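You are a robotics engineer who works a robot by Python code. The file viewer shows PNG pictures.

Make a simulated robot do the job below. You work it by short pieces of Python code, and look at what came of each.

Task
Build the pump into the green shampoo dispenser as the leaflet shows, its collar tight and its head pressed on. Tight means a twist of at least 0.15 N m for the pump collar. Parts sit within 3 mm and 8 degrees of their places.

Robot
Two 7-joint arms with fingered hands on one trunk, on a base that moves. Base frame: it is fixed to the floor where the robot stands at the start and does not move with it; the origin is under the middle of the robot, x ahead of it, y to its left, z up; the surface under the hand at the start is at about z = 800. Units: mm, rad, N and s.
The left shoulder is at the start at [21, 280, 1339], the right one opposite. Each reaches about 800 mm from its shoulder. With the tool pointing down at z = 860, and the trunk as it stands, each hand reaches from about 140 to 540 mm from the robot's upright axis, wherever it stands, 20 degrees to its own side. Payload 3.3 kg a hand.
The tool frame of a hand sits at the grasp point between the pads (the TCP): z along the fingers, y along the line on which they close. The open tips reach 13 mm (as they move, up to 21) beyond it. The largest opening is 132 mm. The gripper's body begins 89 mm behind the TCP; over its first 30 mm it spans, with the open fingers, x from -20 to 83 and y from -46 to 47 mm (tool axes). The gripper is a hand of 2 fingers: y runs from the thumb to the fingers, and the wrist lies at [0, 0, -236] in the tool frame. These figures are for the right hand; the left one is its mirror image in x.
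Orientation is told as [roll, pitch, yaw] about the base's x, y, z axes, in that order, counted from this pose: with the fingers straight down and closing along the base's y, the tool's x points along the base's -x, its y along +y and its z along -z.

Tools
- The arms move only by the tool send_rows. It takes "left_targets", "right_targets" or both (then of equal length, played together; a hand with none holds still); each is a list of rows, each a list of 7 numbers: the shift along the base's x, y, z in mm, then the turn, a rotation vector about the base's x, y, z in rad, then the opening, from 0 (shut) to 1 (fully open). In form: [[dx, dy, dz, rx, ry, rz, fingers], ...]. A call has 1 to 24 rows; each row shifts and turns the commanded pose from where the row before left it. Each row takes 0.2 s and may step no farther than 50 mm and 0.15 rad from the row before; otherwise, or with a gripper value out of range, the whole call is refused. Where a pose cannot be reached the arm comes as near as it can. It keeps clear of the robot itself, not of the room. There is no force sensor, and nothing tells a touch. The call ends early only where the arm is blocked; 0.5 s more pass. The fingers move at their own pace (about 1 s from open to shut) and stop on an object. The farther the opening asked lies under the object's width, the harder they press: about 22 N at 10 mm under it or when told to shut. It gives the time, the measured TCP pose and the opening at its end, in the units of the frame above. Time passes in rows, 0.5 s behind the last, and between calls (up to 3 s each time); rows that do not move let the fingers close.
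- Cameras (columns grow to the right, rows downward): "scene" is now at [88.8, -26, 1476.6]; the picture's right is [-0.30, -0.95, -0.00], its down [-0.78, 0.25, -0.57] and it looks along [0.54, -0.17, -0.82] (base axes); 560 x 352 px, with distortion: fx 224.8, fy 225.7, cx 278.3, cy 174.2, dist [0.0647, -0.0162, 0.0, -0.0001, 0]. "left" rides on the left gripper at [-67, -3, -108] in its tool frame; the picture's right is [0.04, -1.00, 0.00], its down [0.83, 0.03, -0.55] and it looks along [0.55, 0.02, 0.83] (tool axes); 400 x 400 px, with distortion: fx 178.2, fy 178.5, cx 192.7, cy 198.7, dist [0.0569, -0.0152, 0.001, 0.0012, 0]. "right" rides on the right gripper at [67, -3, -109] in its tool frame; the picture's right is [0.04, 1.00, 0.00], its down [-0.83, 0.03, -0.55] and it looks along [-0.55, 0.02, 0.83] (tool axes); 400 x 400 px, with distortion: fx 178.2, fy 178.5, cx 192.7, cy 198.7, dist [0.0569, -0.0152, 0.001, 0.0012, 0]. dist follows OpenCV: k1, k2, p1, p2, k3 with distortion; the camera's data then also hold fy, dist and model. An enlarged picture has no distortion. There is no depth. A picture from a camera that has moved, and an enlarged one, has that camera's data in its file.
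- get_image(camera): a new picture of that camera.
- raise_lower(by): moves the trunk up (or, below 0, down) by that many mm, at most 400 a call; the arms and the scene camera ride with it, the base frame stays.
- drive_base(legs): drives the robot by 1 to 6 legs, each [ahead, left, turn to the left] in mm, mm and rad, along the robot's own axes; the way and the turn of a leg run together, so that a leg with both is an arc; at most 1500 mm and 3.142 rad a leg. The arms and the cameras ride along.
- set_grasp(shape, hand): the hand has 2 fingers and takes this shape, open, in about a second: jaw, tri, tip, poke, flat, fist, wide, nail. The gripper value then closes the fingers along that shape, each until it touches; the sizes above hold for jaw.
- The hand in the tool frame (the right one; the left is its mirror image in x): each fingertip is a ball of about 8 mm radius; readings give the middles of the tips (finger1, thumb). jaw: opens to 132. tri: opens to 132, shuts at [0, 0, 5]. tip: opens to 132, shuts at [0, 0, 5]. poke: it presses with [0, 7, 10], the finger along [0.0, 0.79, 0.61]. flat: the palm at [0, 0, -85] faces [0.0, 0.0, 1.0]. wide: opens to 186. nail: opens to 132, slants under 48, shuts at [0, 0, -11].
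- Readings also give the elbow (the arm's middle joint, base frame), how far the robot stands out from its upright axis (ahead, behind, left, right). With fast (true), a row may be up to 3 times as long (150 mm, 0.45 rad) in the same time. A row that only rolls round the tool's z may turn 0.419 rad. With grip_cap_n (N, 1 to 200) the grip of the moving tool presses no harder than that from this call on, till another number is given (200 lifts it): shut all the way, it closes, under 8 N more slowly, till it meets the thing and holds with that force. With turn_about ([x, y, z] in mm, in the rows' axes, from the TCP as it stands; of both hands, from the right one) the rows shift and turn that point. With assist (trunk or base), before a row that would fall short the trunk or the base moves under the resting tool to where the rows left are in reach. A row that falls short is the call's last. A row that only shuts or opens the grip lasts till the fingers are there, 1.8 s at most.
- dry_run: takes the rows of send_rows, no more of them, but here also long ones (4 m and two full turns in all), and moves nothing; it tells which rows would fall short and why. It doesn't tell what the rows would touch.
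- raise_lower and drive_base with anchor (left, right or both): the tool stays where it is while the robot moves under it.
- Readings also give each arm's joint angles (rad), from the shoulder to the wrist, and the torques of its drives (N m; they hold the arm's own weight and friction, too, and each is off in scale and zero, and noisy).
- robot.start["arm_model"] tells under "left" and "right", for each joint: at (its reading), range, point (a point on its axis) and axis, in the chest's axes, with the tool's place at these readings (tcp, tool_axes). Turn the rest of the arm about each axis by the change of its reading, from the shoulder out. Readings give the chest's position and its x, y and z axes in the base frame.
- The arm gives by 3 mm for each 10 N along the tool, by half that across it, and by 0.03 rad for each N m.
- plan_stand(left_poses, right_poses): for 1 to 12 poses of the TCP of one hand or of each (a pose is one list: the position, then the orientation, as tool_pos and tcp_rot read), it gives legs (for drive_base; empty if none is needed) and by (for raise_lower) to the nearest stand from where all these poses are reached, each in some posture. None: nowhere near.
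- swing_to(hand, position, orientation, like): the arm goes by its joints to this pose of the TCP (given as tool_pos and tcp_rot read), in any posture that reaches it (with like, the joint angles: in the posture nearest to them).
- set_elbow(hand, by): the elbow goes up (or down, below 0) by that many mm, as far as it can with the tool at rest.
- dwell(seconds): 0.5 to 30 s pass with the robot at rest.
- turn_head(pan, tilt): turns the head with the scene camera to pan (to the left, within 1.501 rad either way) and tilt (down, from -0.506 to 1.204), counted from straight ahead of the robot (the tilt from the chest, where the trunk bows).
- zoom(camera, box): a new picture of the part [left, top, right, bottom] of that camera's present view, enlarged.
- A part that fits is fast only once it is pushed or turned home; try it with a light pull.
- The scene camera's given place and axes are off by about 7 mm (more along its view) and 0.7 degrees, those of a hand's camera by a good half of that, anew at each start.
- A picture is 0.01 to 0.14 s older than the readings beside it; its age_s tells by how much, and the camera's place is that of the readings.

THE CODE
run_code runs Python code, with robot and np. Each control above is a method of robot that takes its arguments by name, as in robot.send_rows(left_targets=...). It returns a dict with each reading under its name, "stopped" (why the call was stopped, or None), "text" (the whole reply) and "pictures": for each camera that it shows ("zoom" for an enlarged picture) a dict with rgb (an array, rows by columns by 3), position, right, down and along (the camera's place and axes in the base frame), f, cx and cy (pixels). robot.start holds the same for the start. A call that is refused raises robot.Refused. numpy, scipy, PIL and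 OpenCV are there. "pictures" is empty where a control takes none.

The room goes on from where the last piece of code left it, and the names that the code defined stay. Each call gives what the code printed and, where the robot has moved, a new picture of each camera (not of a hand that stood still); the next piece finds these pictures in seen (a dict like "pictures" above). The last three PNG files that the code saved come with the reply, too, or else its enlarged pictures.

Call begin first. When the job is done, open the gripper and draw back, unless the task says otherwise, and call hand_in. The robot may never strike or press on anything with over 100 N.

Request:
begin()

```text
The code runs in /workdir/runs/start0.
clock: 0.0
left_tool_pos: [346.2, -20.5, 1164.3]
left_tcp_rot: [0.0, 0.001, -0.001]
left_gripper_width: 132.0
left_shape: jaw
left_fingertips: [[0.4, 74.1, 5.0], [-0.5, -75.1, 5.4]]
left_joint angles: [2.073, -0.267, -1.705, 1.269, -1.459, 0.536, -1.609]
left_joint torques: [12.21, 3.77, 4.5, -2.46, -0.02, 0.05, 0.09]
left_elbow: [264.1, 175.2, 1466.2]
right_tool_pos: [299.5, -313.1, 1107.7]
right_tcp_rot: [0.0, 0.001, -0.001]
right_gripper_width: 132.0
right_shape: jaw
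right_fingertips: [[0.4, 73.7, 5.7], [0.3, -74.2, 5.0]]
right_joint angles: [-0.684, 2.412, 0.703, 2.304, -1.018, 0.33, 1.388]
right_joint torques: [9.39, 3.0, 4.69, -0.79, 0.05, 0.13, 0.09]
right_elbow: [182.3, -460.6, 1504.2]
trunk travel left (down, up): [-620.0, 141.0]
robot x, y, heading: [2.6, 3.5, -0.003]
stands out: [438.0, 280.0, 342.0, 537.0]
chest position: [6.1, -3.4, 1339.1]
chest axes: [[1.0, 0.0, -0.0068], [0.0, 1.0, 0.0018], [0.0068, -0.0018, 1.0]]
head pan, tilt: [-0.309, 0.965]
at 0 s; pictures: scene, right, left
```

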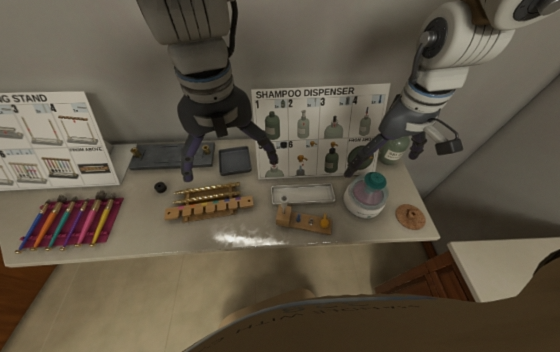

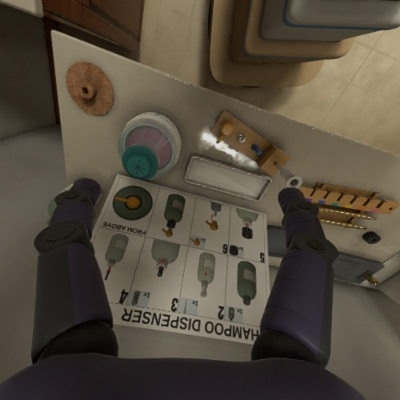

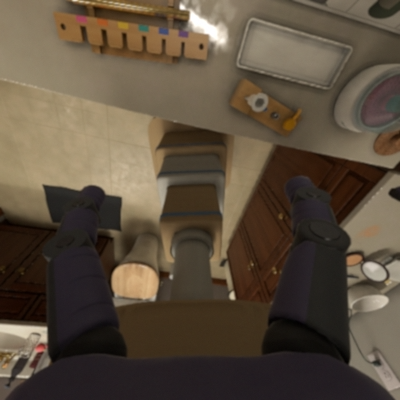

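```python
print(robot.start.keys())
r=robot.zoom(camera="right", box=[90,160,290,360])
r=robot.zoom(camera="scene", box=[245,75,405,185])
r=robot.zoom(camera="scene", box=[260,130,440,245])
print(r['text'])
```

```text
dict_keys(['stopped', 'text', 'clock', 'left_tool_pos', 'left_tcp_rot', 'left_gripper_width', 'left_shape', 'left_fingertips', 'left_joint angles', 'left_joint torques', 'left_elbow', 'right_tool_pos', 'right_tcp_rot', 'right_gripper_width', 'right_shape', 'right_fingertips', 'right_joint angles', 'right_joint torques', 'right_elbow', 'trunk travel left (down, up)', 'robot x, y, heading', 'stands out', 'chest position', 'chest axes', 'head pan, tilt', 'pictures', 'arm_model'])
3.07 times; it has an f, cx and cy of its own
at 0 s; pictures: 002_zoom.png, 003_zoom.png, 004_zoom.png
```

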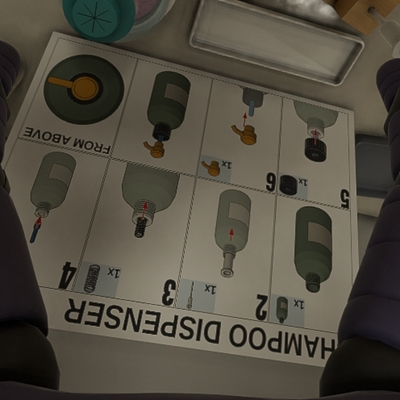

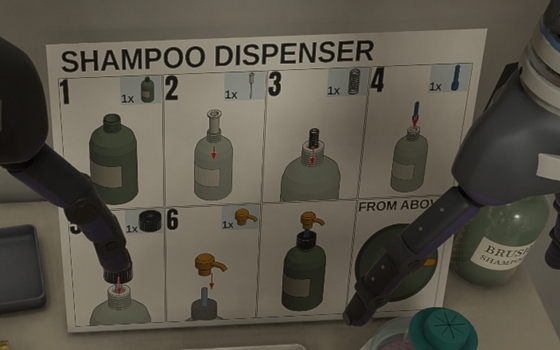

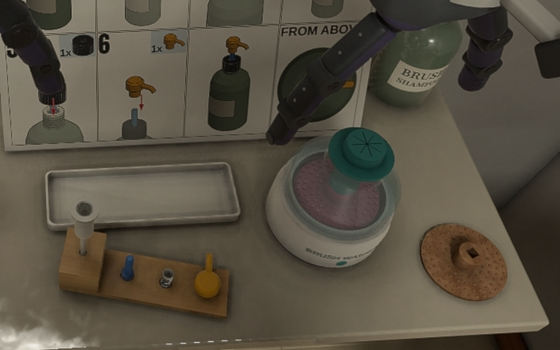

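```python
from PIL import Image
import cv2
def save(img,name,scale=1,rot=0):
    im=Image.fromarray(np.asarray(img).astype(np.uint8))
    if rot: im=im.rotate(rot,expand=True)
    if scale!=1: im=im.resize((int(im.width*scale),int(im.height*scale)),Image.LANCZOS)
    im.save(name)
def Z(cam,box):
    return robot.zoom(camera=cam,box=box)['pictures']['zoom']
a=Z("right",[180,190,280,290]); b=Z("right",[95,165,195,265]); c=Z("right",[180,245,280,345]); d=Z("right",[95,235,195,335])
top=np.hstack([np.rot90(c['rgb'],2),np.rot90(d['rgb'],2)]); bot=np.hstack([np.rot90(a['rgb'],2),np.rot90(b['rgb'],2)])
im=np.vstack([top,bot]).astype(float)
save(np.clip(im*1.6,0,255),'leaf.png',1.3)
print({k:v for k,v in a.items() if k!='rgb'})
print(robot.start['arm_model'])
```

```text
{'position': array([ 233.6, -315.8, 1218.8]), 'right': array([-3.860e-02,  9.993e-01,  4.000e-04]), 'down': array([0.8322, 0.0319, 0.5534]), 'along': array([ 0.553 ,  0.0216, -0.8329]), 'f': 721.5, 'cx': 51.4, 'cy': 35.7, 'age_s': 0.039}
{'left': {'at': [2.07258, -0.26669, -1.70554, 1.26816, -1.45944, 0.53547, -1.60919], 'range': [[-1.15192, 2.96706], [-0.40143, 2.56563], [-2.56563, 2.56563], [0.03491, 2.51327], [-1.46608, 1.46608], [-2.00713, 2.00713], [-3.00197, 3.00197]], 'point': [[15.5, 216.6, 0.5], [15.5, 282.7, 0.4], [89.3, 259.8, 41.3], [256.7, 179.1, 129.7], [299.8, -16.2, 126.2], [336.5, -15.0, 65.6], [337.0, -15.1, 10.6]], 'axis': [[0.0, -1.0, 0.0018], [-0.4839, 0.0016, 0.8751], [-0.8442, 0.2626, -0.4673], [0.5105, 0.1279, -0.8503], [-0.8546, -0.0343, -0.5182], [-0.0382, 0.9993, -0.0033], [-0.0095, 0.0029, 1.0]], 'slides': [False, False, False, False, False, False, False], 'tcp': [338.7, -15.6, -170.7], 'tool_axes': [[-1.0, 0.0002, -0.0095], [0.0002, 1.0, -0.0029], [0.0095, -0.0029, -1.0]]}, 'right':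 {'at': [-0.68434, 2.4117, 0.70354, 2.30401, -1.0177, 0.33022, 1.38736], 'range': [[-1.15192, 2.96706], [-0.40143, 2.56563], [-2.56563, 2.56563], [0.03491, 2.51327], [-1.46608, 1.46608], [-2.00713, 2.00713], [-3.00197, 3.00197]], 'point': [[15.5, -211.7, 1.3], [15.5, -277.7, 1.5], [56.5, -335.9, 52.1], [176.6, -458.0, 166.3], [267.8, -303.7, 77.4], [291.0, -308.2, 10.6], [291.5, -308.3, -44.4]], 'axis': [[0.0, -1.0, 0.0018], [-0.7769, 0.0012, 0.6296], [0.4692, -0.6658, 0.5802], [-0.1824, 0.5697, 0.8013], [0.9269, -0.1723, 0.3335], [0.1833, 0.9831, -0.0016], [0.0094, -0.0034, -1.0]], 'slides': [False, False, False, False, False, False, False], 'tcp': [293.2, -309.0, -225.7], 'tool_axes': [[-1.0, 0.0009, -0.0094], [0.0009, 1.0, -0.0033], [0.0094, -0.0034, -1.0]]}}
at 0 s; pictures: leaf.png
```

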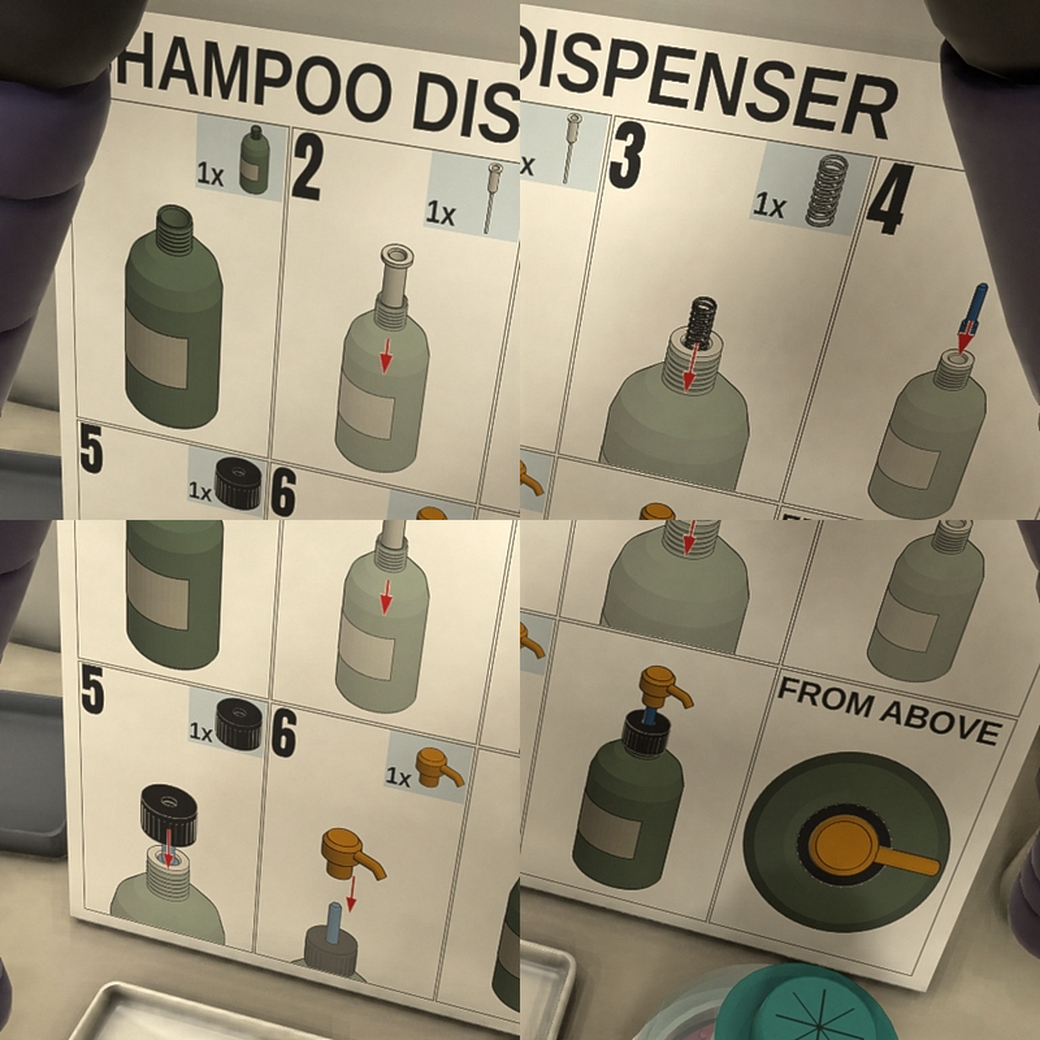

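```python
from scipy.spatial.transform import Rotation as Rot
def ray(p,u,v):
    fy=p.get('fy',p['f'])
    if 'dist' in p and p['dist'] is not None:
        K=np.array([[p['f'],0,p['cx']],[0,fy,p['cy']],[0,0,1.]])
        x,y=cv2.undistortPoints(np.array([[[u,v]]],float),K,np.array(p['dist'],float))[0,0]
    else:
        x,y=(u-p['cx'])/p['f'],(v-p['cy'])/fy
    d=x*np.array(p['right'])+y*np.array(p['down'])+np.array(p['along'])
    return np.array(p['position'],float),d/np.linalg.norm(d)
def onz(p,u,v,z):
    o,d=ray(p,u,v); return o+d*(z-o[2])/d[2]
def proj(p,X):
    X=np.atleast_2d(np.array(X,float))-np.array(p['position'])
    c=np.stack([X@np.array(p['right']),X@np.array(p['down']),X@np.array(p['along'])],1)
    fy=p.get('fy',p['f'])
    K=np.array([[p['f'],0,p['cx']],[0,fy,p['cy']],[0,0,1.]])
    dist=np.array(p['dist'],float) if p.get('dist') is not None else np.zeros(5)
    return cv2.projectPoints(c,np.zeros(3),np.zeros(3),K,dist)[0][:,0,:].squeeze()
def tri(*obs):
    A=np.zeros((3,3));b=np.zeros(3);rs=[]
    for p,u,v in obs:
        o,d=ray(p,u,v);M=np.eye(3)-np.outer(d,d);A+=M;b+=M@o;rs.append((o,M))
    X=np.linalg.solve(A,b)
    return X,[round(float(np.linalg.norm(M@(X-o))),2) for o,M in rs]
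np.set_printoptions(precision=3,suppress=True,linewidth=160)
S=robot.start['pictures']
print({k:v for k,v in S['scene'].items() if k!='rgb'})
for n,(u,v) in dict(collar=(160,188),rackL=(277,223),rackR=(332,232),bottle=(391,160),tableFL=(5,267),tableFR=(440,238),leafL=(258,179),leafR=(376,173),washer=(364,202),disc=(411,216)).items():
    print(n,onz(S['scene'],u,v,800))
a=Z('scene',[360,105,440,185]); b=Z('scene',[130,160,200,215]); c=Z('scene',[265,185,345,245])
```

```text
{'position': array([  88.8,  -26. , 1476.6]), 'right': array([-0.305, -0.952, -0.001]), 'down': array([-0.785,  0.252, -0.567]), 'along': array([ 0.54 , -0.172, -0.824]), 'f': 224.8, 'cx': 278.3, 'cy': 174.2, 'fy': 225.7, 'dist': array([ 0.065, -0.016,  0.   , -0.   ,  0.   ]), 'model': 'radial', 'age_s': 0.046}
collar [601.711 239.082 800.   ]
rackL [ 354.996 -106.354  800.   ]
rackR [ 276.04 -259.37  800.  ]
bottle [ 464.062 -590.165  800.   ]
tableFL [468.177 634.017 800.   ]
tableFR [ 166.064 -556.     800.   ]
leafL [534.317 -91.386 800.   ]
leafR [ 428.848 -505.991  800.   ]
washer [ 337.85  -405.403  800.   ]
disc [ 250.246 -519.953  800.   ]
at 0 s; pictures: 009_zoom.png, 010_zoom.png, 011_zoom.png
```

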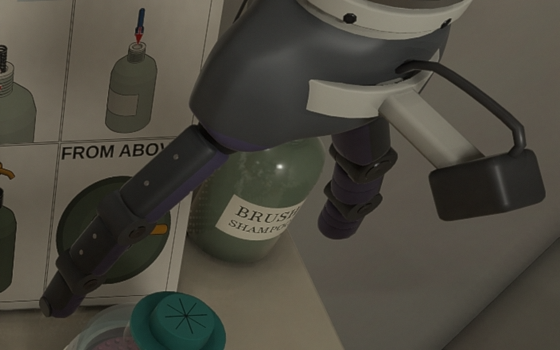

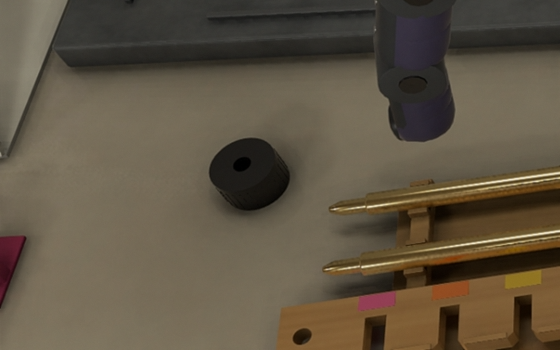

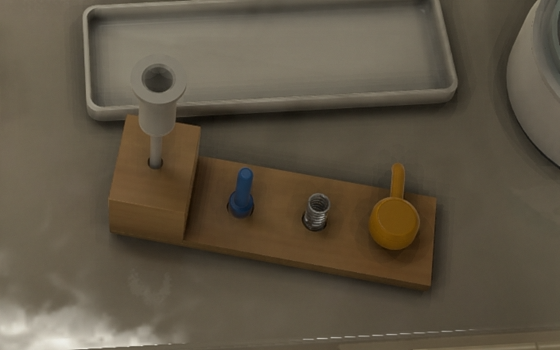

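```python
ims=[]
for pan,tilt in [(-1.1,0.8),(-1.4,1.1),(0.9,0.9),(-0.7,0.5)]:
    r=robot.turn_head(pan=pan,tilt=tilt)
    p=robot.get_image(camera='scene')['pictures']['scene']
    ims.append(p)
save(np.vstack([np.hstack([ims[0]['rgb'],ims[1]['rgb']]),np.hstack([ims[2]['rgb'],ims[3]['rgb']])]),'room.png',1.3)
r=robot.turn_head(pan=-0.8,tilt=0.9)
print(r['text'])
```

```text
clock: 8.6
left_tool_pos: [346.4, -20.5, 1164.2]
left_tcp_rot: [0.002, 0.003, -0.001]
left_gripper_width: 132.0
left_shape: jaw
left_fingertips: [[0.4, 74.1, 5.0], [-0.5, -75.1, 5.4]]
left_joint angles: [2.073, -0.269, -1.707, 1.265, -1.461, 0.538, -1.613]
left_joint torques: [12.0, 3.96, 5.24, -2.52, -0.09, 0.07, 0.05]
left_elbow: [264.1, 175.2, 1466.2]
right_tool_pos: [299.7, -313.5, 1107.7]
right_tcp_rot: [0.001, 0.003, -0.001]
right_gripper_width: 132.0
right_shape: jaw
right_fingertips: [[0.4, 73.7, 5.7], [0.3, -74.2, 5.0]]
right_joint angles: [-0.684, 2.41, 0.702, 2.302, -1.018, 0.332, 1.384]
right_joint torques: [9.44, 2.97, 4.72, -0.71, 0.07, 0.12, 0.07]
right_elbow: [182.7, -460.9, 1501.1]
trunk travel left (down, up): [-620.0, 141.0]
robot x, y, heading: [2.6, 3.5, -0.003]
stands out: [438.0, 280.0, 342.0, 537.0]
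chest position: [6.1, -3.4, 1339.1]
chest axes: [[1.0, 0.0, -0.0068], [0.0, 1.0, 0.0019], [0.0068, -0.0019, 1.0]]
head pan, tilt: [-0.799, 0.899]
at 9 s; pictures: scene, room.png
```

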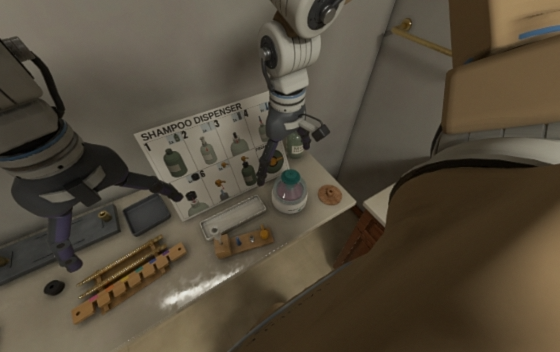

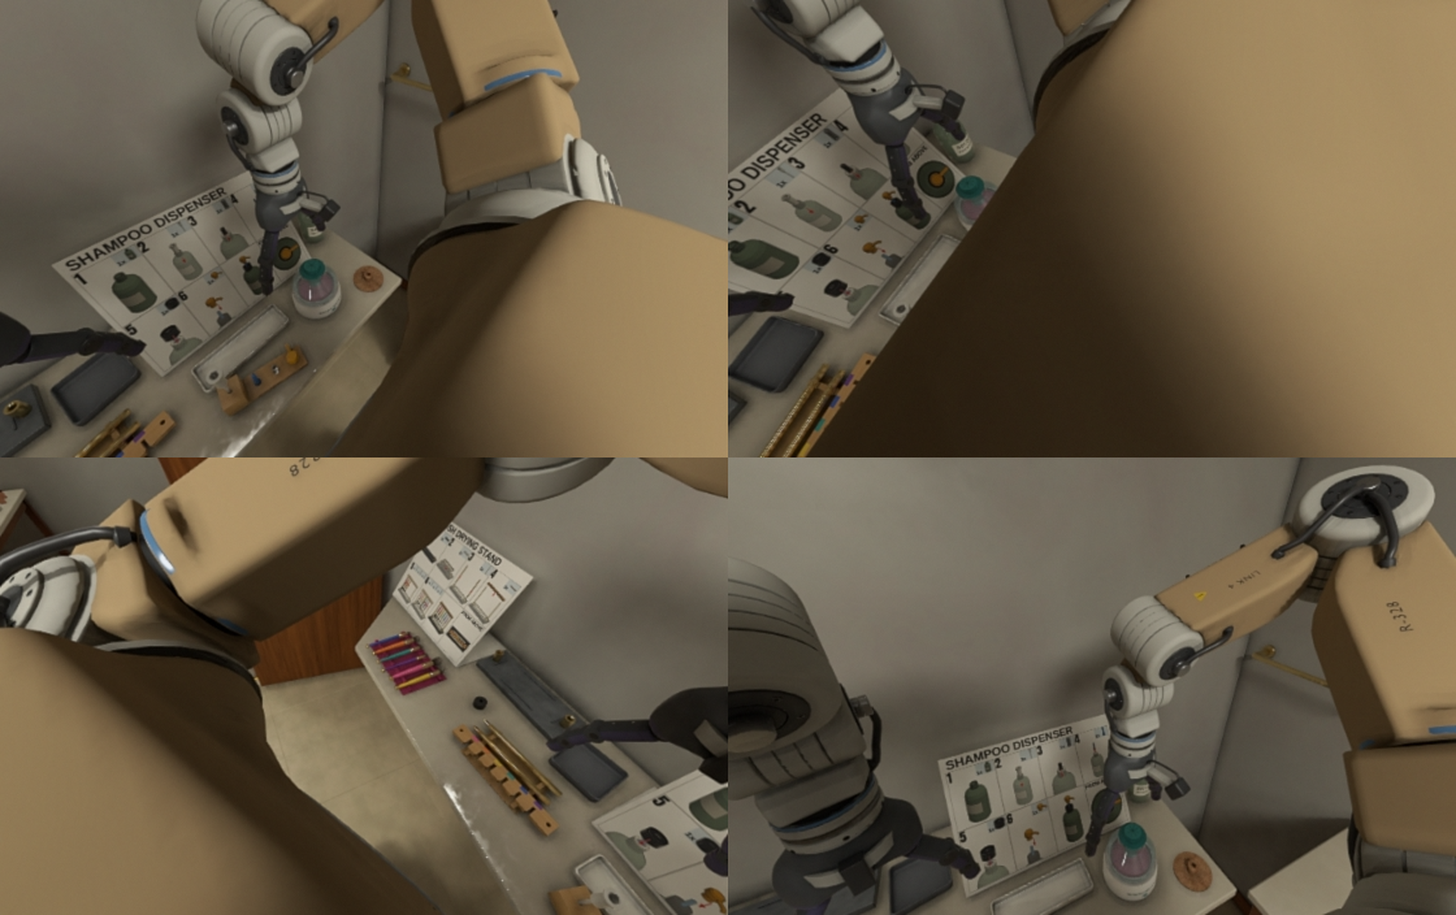

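```python
R0=np.diag([-1.,1,-1])
def Rm(rpy): return Rot.from_euler('xyz',rpy).as_matrix()@R0
def rpy(R): return Rot.from_matrix(R@R0.T).as_euler('xyz')
ST={}
def upd(r):
    ST.update({k:v for k,v in r.items() if k not in('pictures','text')}); return r
upd(r)
def pose(h): return np.array(ST[h+'_tool_pos'],float),Rm(ST[h+'_tcp_rot'])
G={'left':1.0,'right':1.0}
def show(h=None):
    for k in ([h] if h else ['left','right']):
        print(k,'pos',ST[k+'_tool_pos'],'rot',ST[k+'_tcp_rot'],'w',ST[k+'_gripper_width'],'q',ST[k+'_joint angles'],'tq',ST[k+'_joint torques'],'elb',ST[k+'_elbow'])
    if ST.get('stopped'): print('STOPPED',ST['stopped'])
def rows_to(h,P=None,R=None,g=None,step=35,rstep=0.12,p0=None,R0_=None):
    p,Rc=pose(h)
    if p0 is not None: p=np.array(p0,float)
    if R0_ is not None: Rc=R0_
    d=np.zeros(3) if P is None else np.array(P,float)-p
    w=np.zeros(3) if R is None else Rot.from_matrix(R@Rc.T).as_rotvec()
    n=max(1,int(np.ceil(max(np.linalg.norm(d)/step,np.linalg.norm(w)/rstep))))
    g=G[h] if g is None else g
    return [list(d/n)+list(w/n)+[g] for _ in range(n)]
def send(h,rows,**kw):
    r=None
    for i in range(0,len(rows),24):
        r=upd(robot.send_rows(**{h+'_targets':[[float(x) for x in q] for q in rows[i:i+24]]},**kw))
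        G[h]=rows[min(i+23,len(rows)-1)][6]
        if r['stopped']:
            print('STOPPED:',r['stopped']); break
    return r
def move(h,P=None,R=None,g=None,step=35,rstep=0.12,**kw):
    return send(h,rows_to(h,P,R,g,step,rstep),**kw)
def dry(h,P=None,R=None):
    rows=rows_to(h,P,R,None,step=1e4,rstep=10)
    r=robot.dry_run(**{h+'_targets':[[float(x) for x in q] for q in rows]})
    print(r['text']); return r
def pic(c): return robot.get_image(camera=c)['pictures'][c]
print('leaf TR',tri((S['scene'],390,84),(S['right'],113,322)))
print('leaf BR',tri((S['scene'],376,173),(S['right'],117,174)))
print('leaf BL',tri((S['scene'],258,179),(S['right'],265,215)))
print('washer top',tri((S['scene'],376,178),(S['right'],139,163)))
print('table corner',tri((S['scene'],440,238),(S['right'],51,31)))
print('pump top',tri((S['scene'],284,197),(S['right'],295,182),(S['left'],258,102)))
print('head',tri((S['scene'],325,222),(S['right'],228,128),(S['left'],289,125)))
for z in (800,850,900): print('counter',onz(S['scene'],447,243,z),onz(S['scene'],470,300,z),onz(S['scene'],560,236,z))
r=move('right',[250,-400,1180],Rm([0,0,-0.6]))
show()
```

```text
leaf TR (array([ 451.81 , -400.375, 1145.552]), [18.21, 18.21])
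leaf BR (array([ 421.924, -488.022,  828.138]), [6.45, 6.45])
leaf BL (array([542.939, -93.066, 806.263]), [10.78, 10.78])
washer top (array([ 349.782, -401.402,  934.952]), [3.63, 3.63])
table corner (array([ 173.246, -587.116,  755.13 ]), [3.9, 3.9])
pump top (array([ 375.005, -130.198,  932.59 ]), [6.24, 5.27, 1.43])
head (array([ 310.984, -242.125,  824.33 ]), [7.13, 5.66, 1.98])
counter [ 148.075 -564.655  800.   ] [  12.736 -515.083  800.   ] [  72.421 -885.159  800.   ]
counter [ 143.695 -524.849  850.   ] [  18.357 -478.941  850.   ] [  73.632 -821.668  850.   ]
counter [ 139.314 -485.043  900.   ] [  23.978 -442.798  900.   ] [  74.842 -758.178  900.   ]
left pos [346.8, -20.1, 1163.8] rot [0.002, 0.003, -0.001] w 132.0 q [2.073, -0.267, -1.709, 1.262, -1.459, 0.539, -1.616] tq [12.23, 4.18, 4.97, -2.27, -0.1, -0.04, 0.07] elb [263.4, 180.5, 1465.2]
right pos [250.0, -397.9, 1181.9] rot [-0.002, 0.003, -0.602] w 132.0 q [-0.119, 2.187, 0.417, 2.351, -1.267, 0.593, 1.646] tq [5.6, 6.7, 5.0, -1.24, 0.02, 0.17, 0.11] elb [68.5, -509.5, 1512.6]
at 10 s; pictures: scene, right
```

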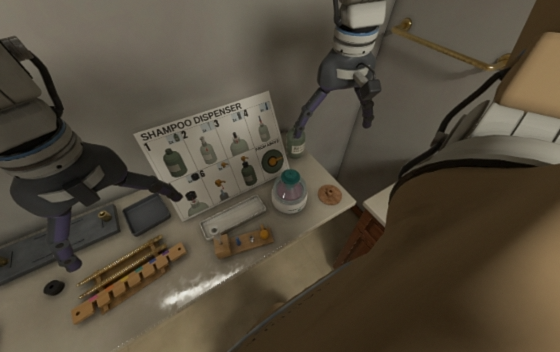

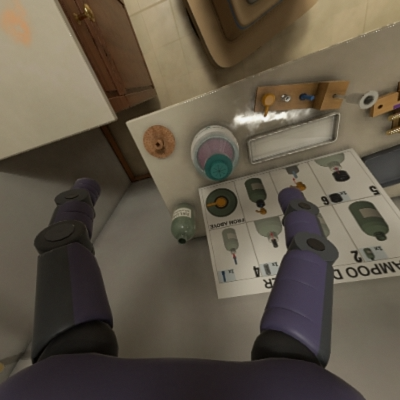

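```python
A1=Z('right',[145,180,225,260]); A2=Z('right',[245,50,385,190]); A3=Z('scene',[265,115,335,170])
P1=seen['right']; Ps1=seen['scene']
```

```text
at 10 s; pictures: 024_zoom.png, 025_zoom.png, 026_zoom.png
```

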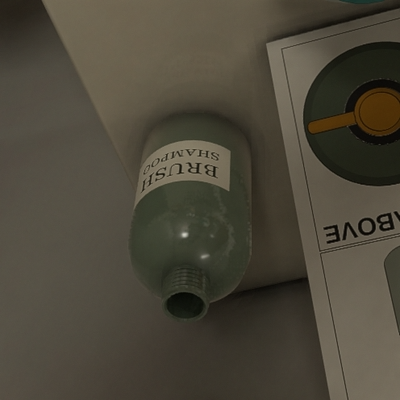

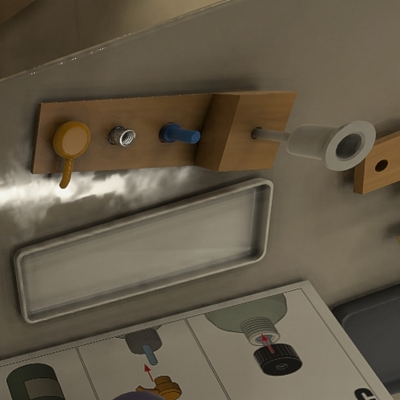

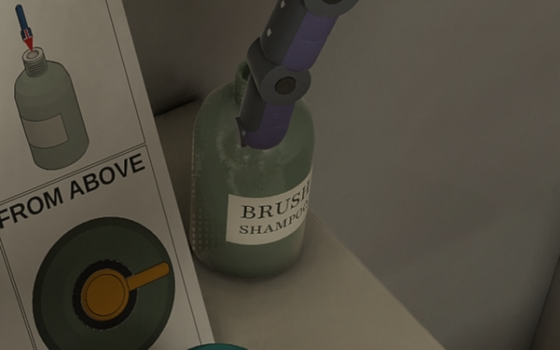

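```python
import time
sift=cv2.SIFT_create(nfeatures=1500,contrastThreshold=0.015)
def feats(cam,boxes):
    K=[];D=[];p=None
    for b in boxes:
        p=Z(cam,b)
        g=cv2.cvtColor(p['rgb'],cv2.COLOR_RGB2GRAY)
        g=cv2.GaussianBlur(g,(0,0),0.7)
        k,d=sift.detectAndCompute(np.clip(g*1.5,0,255).astype(np.uint8),None)
        if d is None: continue
        xy=np.array([q.pt for q in k])-0.25
        K.append((xy-[p['cx'],p['cy']])/p['f']);D.append(d)
    return dict(cam=cam,xy=np.vstack(K),d=np.vstack(D),o=np.array(p['position']),R=np.array([p['right'],p['down'],p['along']]).T)
HB=[[x,y,x+130,y+130] for x in (20,135,250) for y in (10,125,240)]
V=[]
t=time.time()
V.append(feats('right',HB)); print(time.time()-t,len(V[-1]['xy']))
PV=[pic('right')]
for P,e in [([330,-470,1130],[0,0,-0.3]),([330,-330,1080],[0,0,0.3]),([320,-250,1060],[0,0.25,-0.3]),([300,-300,1100],[0.25,0,-0.9])]:
    r=move('right',P,Rm(e)); 
    if r['stopped']: break
    robot.dwell(seconds=0.5)
    V.append(feats('right',HB)); PV.append(pic('right')); show('right')
save(np.vstack([np.hstack([PV[1]['rgb'],PV[2]['rgb']]),np.hstack([PV[3]['rgb'],PV[4]['rgb']])]),'v.png',1.3)
```

```text
5.615458726882935 2706
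right pos [329.9, -471.5, 1126.4] rot [0.003, 0.003, -0.299] w 132.0 q [-0.442, 2.239, 0.267, 1.894, -1.108, 0.476, 0.977] tq [8.92, 6.5, 5.18, -1.06, 0.01, 0.09, 0.11] elb [127.2, -503.6, 1498.6]
right pos [329.0, -327.9, 1085.3] rot [-0.001, -0.011, 0.3] w 132.0 q [-0.763, 2.417, 0.641, 2.18, -0.977, 0.276, 0.969] tq [10.59, 2.79, 4.8, -0.56, 0.01, 0.14, 0.09] elb [195.4, -460.8, 1487.3]
right pos [321.3, -251.2, 1057.4] rot [-0.003, 0.258, -0.298] w 132.0 q [-1.143, 2.562, 0.991, 1.902, -1.147, 0.478, 1.566] tq [12.99, 0.1, 5.33, 0.15, 0.12, 0.3, 0.09] elb [262.7, -417.4, 1432.1]
right pos [300.3, -301.4, 1101.5] rot [0.254, -0.001, -0.9] w 132.0 q [-0.775, 2.094, 0.894, 2.492, -1.105, 0.084, 2.281] tq [7.48, 3.92, 5.33, -0.63, 0.42, 0.03, 0.13] elb [148.8, -522.5, 1444.9]
at 19 s; pictures: scene, right, v.png
```

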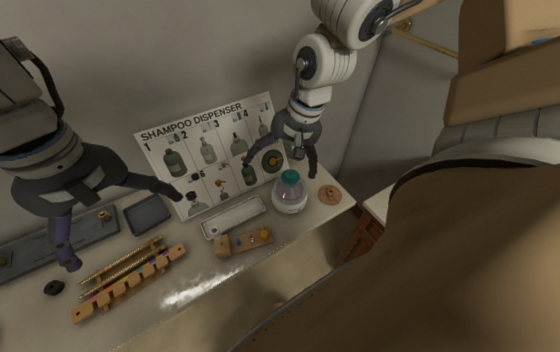

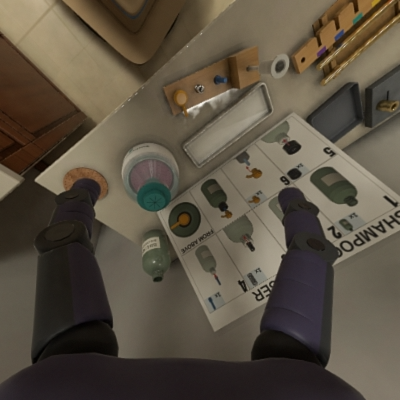

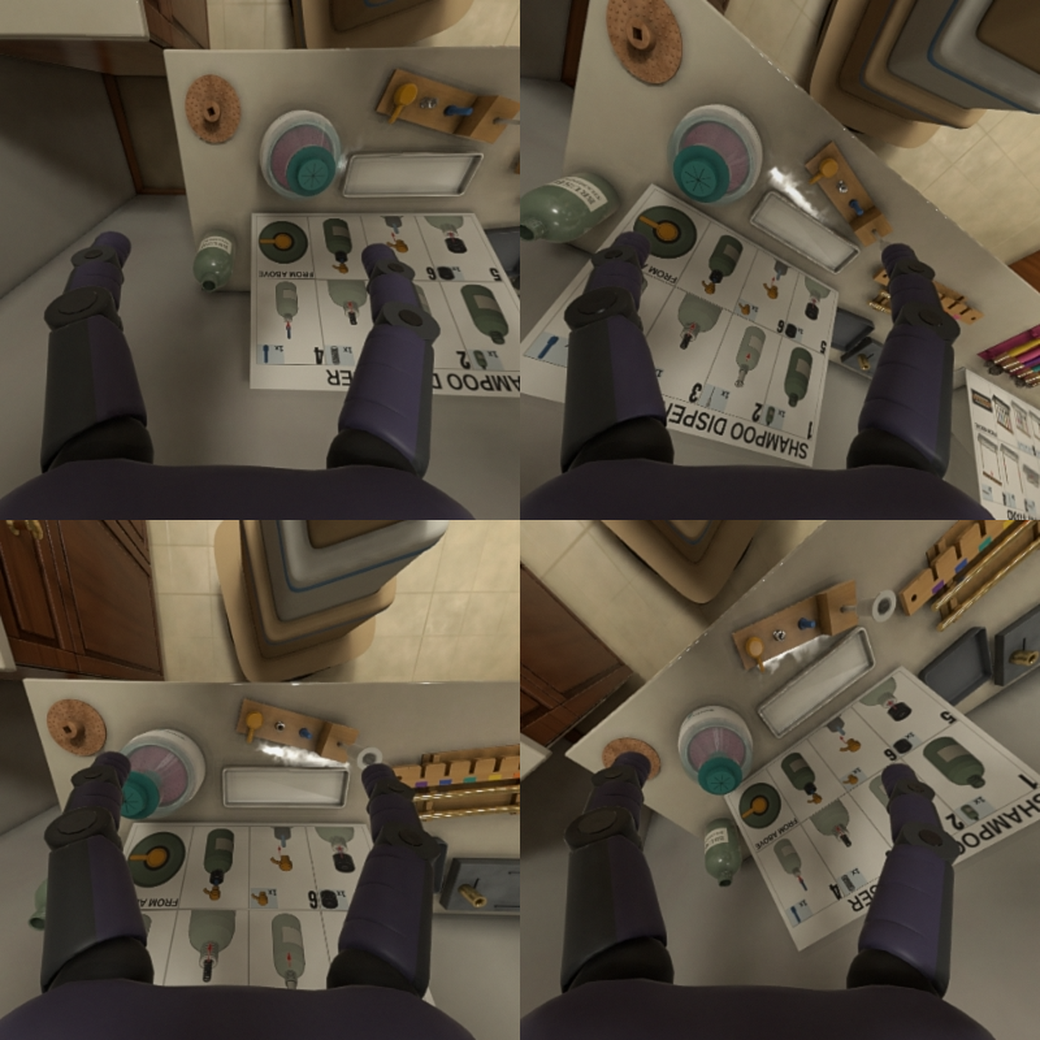

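```python
from scipy.optimize import least_squares
bf=cv2.BFMatcher()
def match(a,b):
    m=bf.knnMatch(a['d'],b['d'],k=3)
    out=[]
    for q in m:
        x,y=q[0],q[1]
        if np.linalg.norm(b['xy'][x.trainIdx]-b['xy'][y.trainIdx])<0.004: y=q[2]
        if x.distance<0.72*y.distance: out.append((x.queryIdx,x.trainIdx))
    return np.array(out).reshape(-1,2)
DEL={'right':np.zeros(6),'left':np.zeros(6),'scene':np.zeros(6)}
def campose(v,d):
    return v['o']+v['R']@d[:3], v['R']@Rot.from_rotvec(d[3:]).as_matrix()
def pairres(a,b,m,da,db,full=False):
    oa,Ra=campose(a,da);ob,Rb=campose(b,db)
    ra=np.c_[a['xy'][m[:,0]],np.ones(len(m))]@Ra.T; rb=np.c_[b['xy'][m[:,1]],np.ones(len(m))]@Rb.T
    ra/=np.linalg.norm(ra,axis=1)[:,None];rb/=np.linalg.norm(rb,axis=1)[:,None]
    n=np.cross(ra,rb);nn=np.linalg.norm(n,axis=1)+1e-9;t=ob-oa
    dist=(n@t)/nn
    sa=(np.cross(t,rb)*n).sum(1)/nn**2; sb=(np.cross(t,ra)*n).sum(1)/nn**2
    e=dist/np.sqrt(sa**2+sb**2)
    if full: return e,(oa+ra*sa[:,None]+ob+rb*sb[:,None])/2,sa,sb
    return e
def build(V,M=None):
    M={} if M is None else M
    for i in range(len(V)):
        for j in range(i+1,len(V)):
            if (i,j) in M: continue
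            m=match(V[i],V[j])
            if len(m)<5: M[i,j]=m[:0]; continue
            e,X,sa,sb=pairres(V[i],V[j],m,DEL[V[i]['cam']],DEL[V[j]['cam']],True)
            ok=(abs(e)<0.03)&(sa>150)&(sb>150)&(sa<1200)&(X[:,2]>740)&(X[:,2]<1150)
            M[i,j]=m[ok]
    return M
M=build(V); print({k:len(v) for k,v in M.items()})
def fit(V,M,cams):
    def f(x):
        d=dict(DEL); 
        for i,c in enumerate(cams): d[c]=x[6*i:6*i+6]*[1,1,1,.001,.001,.001]
        r=[pairres(V[i],V[j],m,d[V[i]['cam']],d[V[j]['cam']])*1000 for (i,j),m in M.items() if len(m)>8]
        return np.concatenate(r+[x/np.tile([4,4,4,7,7,7],len(cams))])
    x0=np.concatenate([DEL[c]/[1,1,1,.001,.001,.001] for c in cams])
    s=least_squares(f,x0,loss='cauchy',f_scale=3.); s=least_squares(f,s.x,loss='cauchy',f_scale=1.)
    print('med res before/after (mrad)',np.median(abs(f(x0))),np.median(abs(f(s.x))),s.x)
    for i,c in enumerate(cams): DEL[c]=s.x[6*i:6*i+6]*[1,1,1,.001,.001,.001]
fit(V,M,['right'])
for (i,j),m in M.items():
    if len(m)>8:
        e,X,_,_=pairres(V[i],V[j],m,DEL['right'],DEL['right'],True); print(i,j,len(m),np.median(e)*1000,np.median(abs(e))*1000)
```

```text
{(0, 1): 505, (0, 2): 224, (0, 3): 152, (0, 4): 362, (1, 2): 207, (1, 3): 132, (1, 4): 325, (2, 3): 268, (2, 4): 321, (3, 4): 319}
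med res before/after (mrad) 2.2851536786485918 0.44988874257368766 [ 0.63  -5.083  1.641 -1.503 -5.246 -6.844]
0 1 505 0.28415308967272906 0.7831171314398478
0 2 224 0.06842093682244273 0.5325281071648215
0 3 152 -0.3682621362217053 0.4836549498814059
0 4 362 -0.06351403331421028 0.28883696783176893
1 2 207 0.6603704720385827 0.7522903809226688
1 3 132 0.0379652010287692 0.5334697896908628
1 4 325 -0.015300511470450723 0.4577938109961349
2 3 268 0.06805410794844541 0.3919913317625142
2 4 321 0.11989923146757063 0.25616404495491757
3 4 319 0.10994849745432698 0.32875959217555595
at 19 s; pictures: none, as the robot has not moved
```

```python
def cal(p,cam):
    q=dict(p); R=np.array([p['right'],p['down'],p['along']]).T; d=DEL[cam]
    q['position']=np.array(p['position'])+R@d[:3]; R2=R@Rot.from_rotvec(d[3:]).as_matrix()
    q['right'],q['down'],q['along']=R2.T; q['raw']=p; q['cam']=cam
    return q
def ZC(cam,box): return cal(Z(cam,box),cam)
def ZP(cam,X,half=34):
    p=cal(pic(cam),cam); u,v=proj(p,X); W,H=(560,352) if cam=='scene' else (400,400)
    hx=half*W/H
    u=min(max(u,hx),W-hx); v=min(max(v,half),H-half)
    return ZC(cam,[int(round(u-hx)),int(round(v-half)),int(round(u+hx)),int(round(v+half))])
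Xs=[]
for (i,j),m in M.items():
    e,X,_,_=pairres(V[i],V[j],m,DEL['right'],DEL['right'],True); Xs.append(X[abs(e)<0.001])
Xs=np.vstack(Xs)
L=Xs[(Xs[:,0]+0.27*Xs[:,1]>380)&(Xs[:,2]>830)&(Xs[:,1]<-100)&(Xs[:,1]>-520)]
for it in range(6):
    c=L.mean(0);n=np.linalg.svd(L-c,full_matrices=False)[2][2];dd=(L-c)@n;L=L[abs(dd)<max(2.5*np.median(abs(dd)),1)]
print('leaflet',c,n,len(L),L.min(0),L.max(0))
LC,LN=c,n
def onpl(p,u,v,c,n):
    o,d=ray(p,u,v); return o+d*((c-o)@n)/(d@n)
C=[cal(p,'right') for p in PV]
print('TR',onpl(C[1],193,299,c,n),'BR',onpl(C[1],194,163,c,n),'TL',onpl(C[0],352,268,c,n),onpl(C[2],226,357,c,n),'BL',onpl(C[4],293,113,c,n))
print('corner',tri((C[1],127,37),(C[3],19,122),(C[4],35,180),(C[0],126,122)))
a1=cal(A1,'right'); a2=cal(A2,'right')
B1=ZC('right',[120,220,190,290]); B2=ZC('right',[150,25,300,175])
```

```text
leaflet [ 556.192 -326.69   931.623] [ 0.84  -0.223 -0.494] 1414 [ 482.911 -511.523  830.068] [ 666.35  -121.535 1059.517]
TR [ 578.489 -533.999 1063.237] BR [ 434.857 -495.587  801.435] TL [ 639.924 -259.868 1043.935] [ 684.342 -129.159 1060.471] BL [543.051 -96.214 805.124]
corner (array([ 176.966, -555.566,  797.303]), [1.42, 1.02, 0.91, 1.8])
at 19 s; pictures: 086_zoom.png, 087_zoom.png
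```

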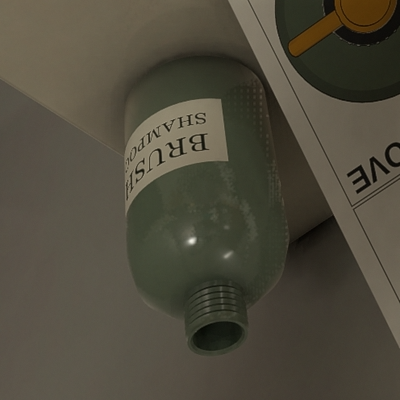

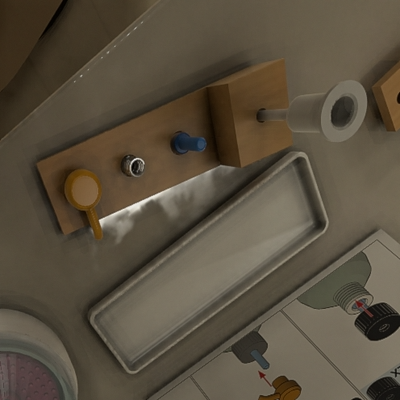

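```python
print('mouth',tri((a1,186,304),(B1,217,335)),tri((a1,186,304),(B1,217,335),(C[1],160,221)))
print('flange',tri((a2,350,146),(B2,343,110)))
print('tubehole',tri((a2,257,134),(B2,262,116)))
print('piston top',tri((a2,196,137),(B2,201,144)))
print('spring top',tri((a2,128,137),(B2,137,168)))
print('head top',tri((a2,76,138),(B2,85,190)))
X,_=tri((a1,186,304),(B1,217,335))
def circ(c,r,n=60,ax=None):
    t=np.linspace(0,2*np.pi,n); return np.array(c)+r*np.c_[np.cos(t),np.sin(t),0*t]
def draw(p,curves,scale=2,gain=1.5):
    im=cv2.resize(np.clip(p['rgb']*float(gain),0,255).astype(np.uint8),None,fx=scale,fy=scale,interpolation=cv2.INTER_CUBIC)
    cols=[(255,0,0),(0,255,0),(0,200,255),(255,255,0),(255,0,255)]
    for i,cu in enumerate(curves):
        uv=(np.atleast_2d(proj(p,cu))+0.5)*scale-0.5
        for u,v in uv:
            if abs(u)<5000 and abs(v)<5000: cv2.circle(im,(int(round(u*4)),int(round(v*4))),4 if len(uv)>1 else 10,cols[i%5],-1,cv2.LINE_AA,2)
    return im
cs=[circ(X,12),circ([X[0],X[1],800],35),circ([X[0],X[1],X[2]-45],35)]
save(np.hstack([draw(a1,cs),draw(B1,cs)]),'b.png')
```

```text
mouth (array([ 486.725, -583.684,  938.344]), [0.01, 0.01]) (array([ 489.327, -585.611,  936.813]), [1.11, 0.94, 1.84])
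flange (array([ 373.567, -132.465,  931.016]), [0.14, 0.14])
tubehole (array([ 373.677, -133.789,  845.569]), [0.07, 0.07])
piston top (array([ 350.673, -173.88 ,  850.345]), [0.22, 0.22])
spring top (array([ 331.106, -209.154,  831.071]), [0.64, 0.64])
head top (array([ 311.364, -242.659,  830.662]), [0.89, 0.89])
at 19 s; pictures: b.png
```

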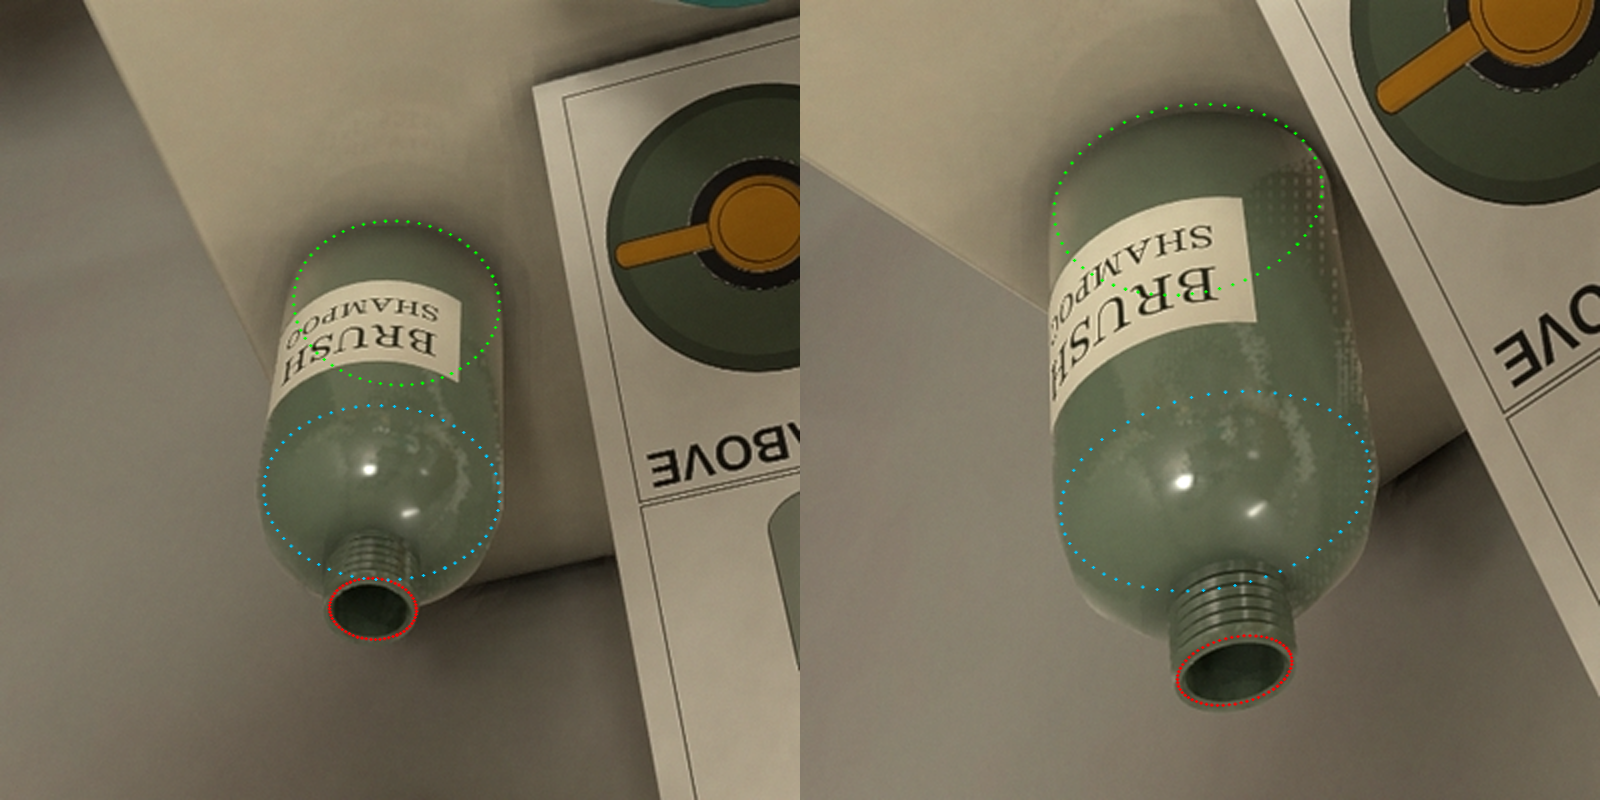

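```python
BOT0=np.array([487,-584.,938])
dry('right',[487,-584,926],Rm([0,0,-0.26]))
print(robot.plan_stand(right_poses=[[487,-584,926,0,0,-0.26],[487,-584,1100,0,0,-0.26]])['text'])
print(robot.plan_stand(left_poses=[[590,235,812,0,0,-0.26],[590,235,900,0,0,-0.26]])['text'])
r=upd(robot.turn_head(pan=-0.1,tilt=1.0))
r=move('left',[400,200,1130],Rm([0,0,-0.26]))
show()
```

```text
right hand would fall short: row 1 (row 1: joint 1, 2 at its end (1 is at the shoulder); short by 108.0 mm and 0.192 rad; the last pose is in reach with the trunk moved by -100.0 mm; with assist the robot looks for a place from which the rows are in reach)
right fingertips at the last pose, as now bent (base frame): [[506.0, -511.0, 920.0], [467.0, -654.0, 920.0]]
legs: [[150.0, -75.0, 0.0]]
by: 0.0
legs: [[150.0, 0.0, 0.0]]
by: -200.0
left pos [398.3, 204.3, 1129.6] rot [-0.004, -0.006, -0.261] w 132.0 q [2.189, 0.367, -2.133, 1.773, -1.136, 0.489, -2.047] tq [13.52, -0.06, 5.42, -2.47, -0.02, 0.08, 0.02] elb [257.9, 361.4, 1486.8]
right pos [301.7, -300.3, 1101.8] rot [0.251, -0.002, -0.899] w 132.0 q [-0.771, 2.091, 0.894, 2.489, -1.108, 0.089, 2.274] tq [8.06, 3.69, 5.23, -0.23, 0.35, 0.0, 0.1] elb [149.5, -521.7, 1441.4]
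at 23 s; pictures: scene, left
```

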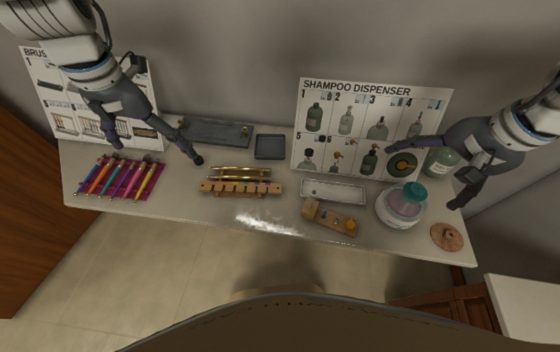

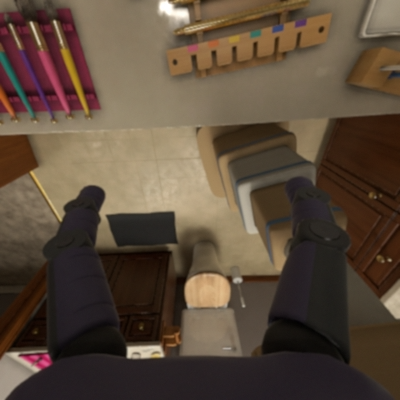

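```python
r=move('right',[280,-380,1130],Rm([0,0,-0.26]))
r=send('left',[[0,0,0,0,0,0.39,1]]*8)
show()
PL=[]
for P,e in [([440,200,1100],[0,0,2.6]),([400,30,1080],[0,0,2.3]),([420,100,1050],[0,0.2,3.0]),([480,230,1020],[0.0,0.2,2.88])]:
    r=move('left',P,Rm(e))
    if r['stopped']: break
    upd(robot.dwell(seconds=0.5))
    V.append(feats('left',HB)); PL.append(pic('left')); show('left')
save(np.hstack([p['rgb'] for p in PL]),'v.png',1.)
```

```text
left pos [399.6, 201.7, 1130.6] rot [-0.001, -0.004, 2.863] w 132.0 q [2.119, 0.377, -2.019, 1.731, -1.262, 0.463, 1.035] tq [13.32, -0.85, 5.52, -2.17, -0.15, 0.09, 0.1] elb [268.4, 364.4, 1474.5]
right pos [279.7, -379.5, 1129.6] rot [0.001, -0.003, -0.26] w 132.0 q [-0.49, 2.154, 0.618, 2.32, -1.239, 0.386, 1.389] tq [7.99, 5.2, 5.07, -0.73, 0.05, 0.11, 0.08] elb [124.2, -511.5, 1482.0]
left pos [438.2, 200.7, 1101.4] rot [-0.005, -0.004, 2.595] w 132.0 q [2.044, 0.279, -2.124, 1.513, -1.189, 0.469, 0.654] tq [14.85, 1.01, 4.62, -2.37, -0.08, 0.06, 0.09] elb [282.2, 337.4, 1457.1]
left pos [401.1, 31.9, 1078.7] rot [0.007, 0.001, 2.305] w 132.0 q [1.976, -0.161, -2.037, 1.33, -1.133, 0.51, 0.674] tq [13.88, 2.95, 4.69, -2.87, -0.04, 0.11, 0.01] elb [288.4, 209.8, 1437.1]
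left pos [418.3, 98.5, 1048.5] rot [-0.007, 0.198, 2.999] w 132.0 q [1.883, 0.126, -1.963, 1.7, -1.157, 0.058, 1.428] tq [14.19, 1.12, 5.59, -1.83, -0.06, 0.02, 0.01] elb [302.9, 291.4, 1416.4]
left pos [480.6, 227.8, 1022.6] rot [0.003, 0.204, 2.88] w 132.0 q [1.85, 0.442, -2.135, 1.571, -0.988, 0.093, 0.876] tq [14.64, -0.76, 5.66, -1.77, 0.11, -0.06, 0.1] elb [291.0, 380.1, 1397.7]
at 35 s; pictures: scene, right, left, v.png
```

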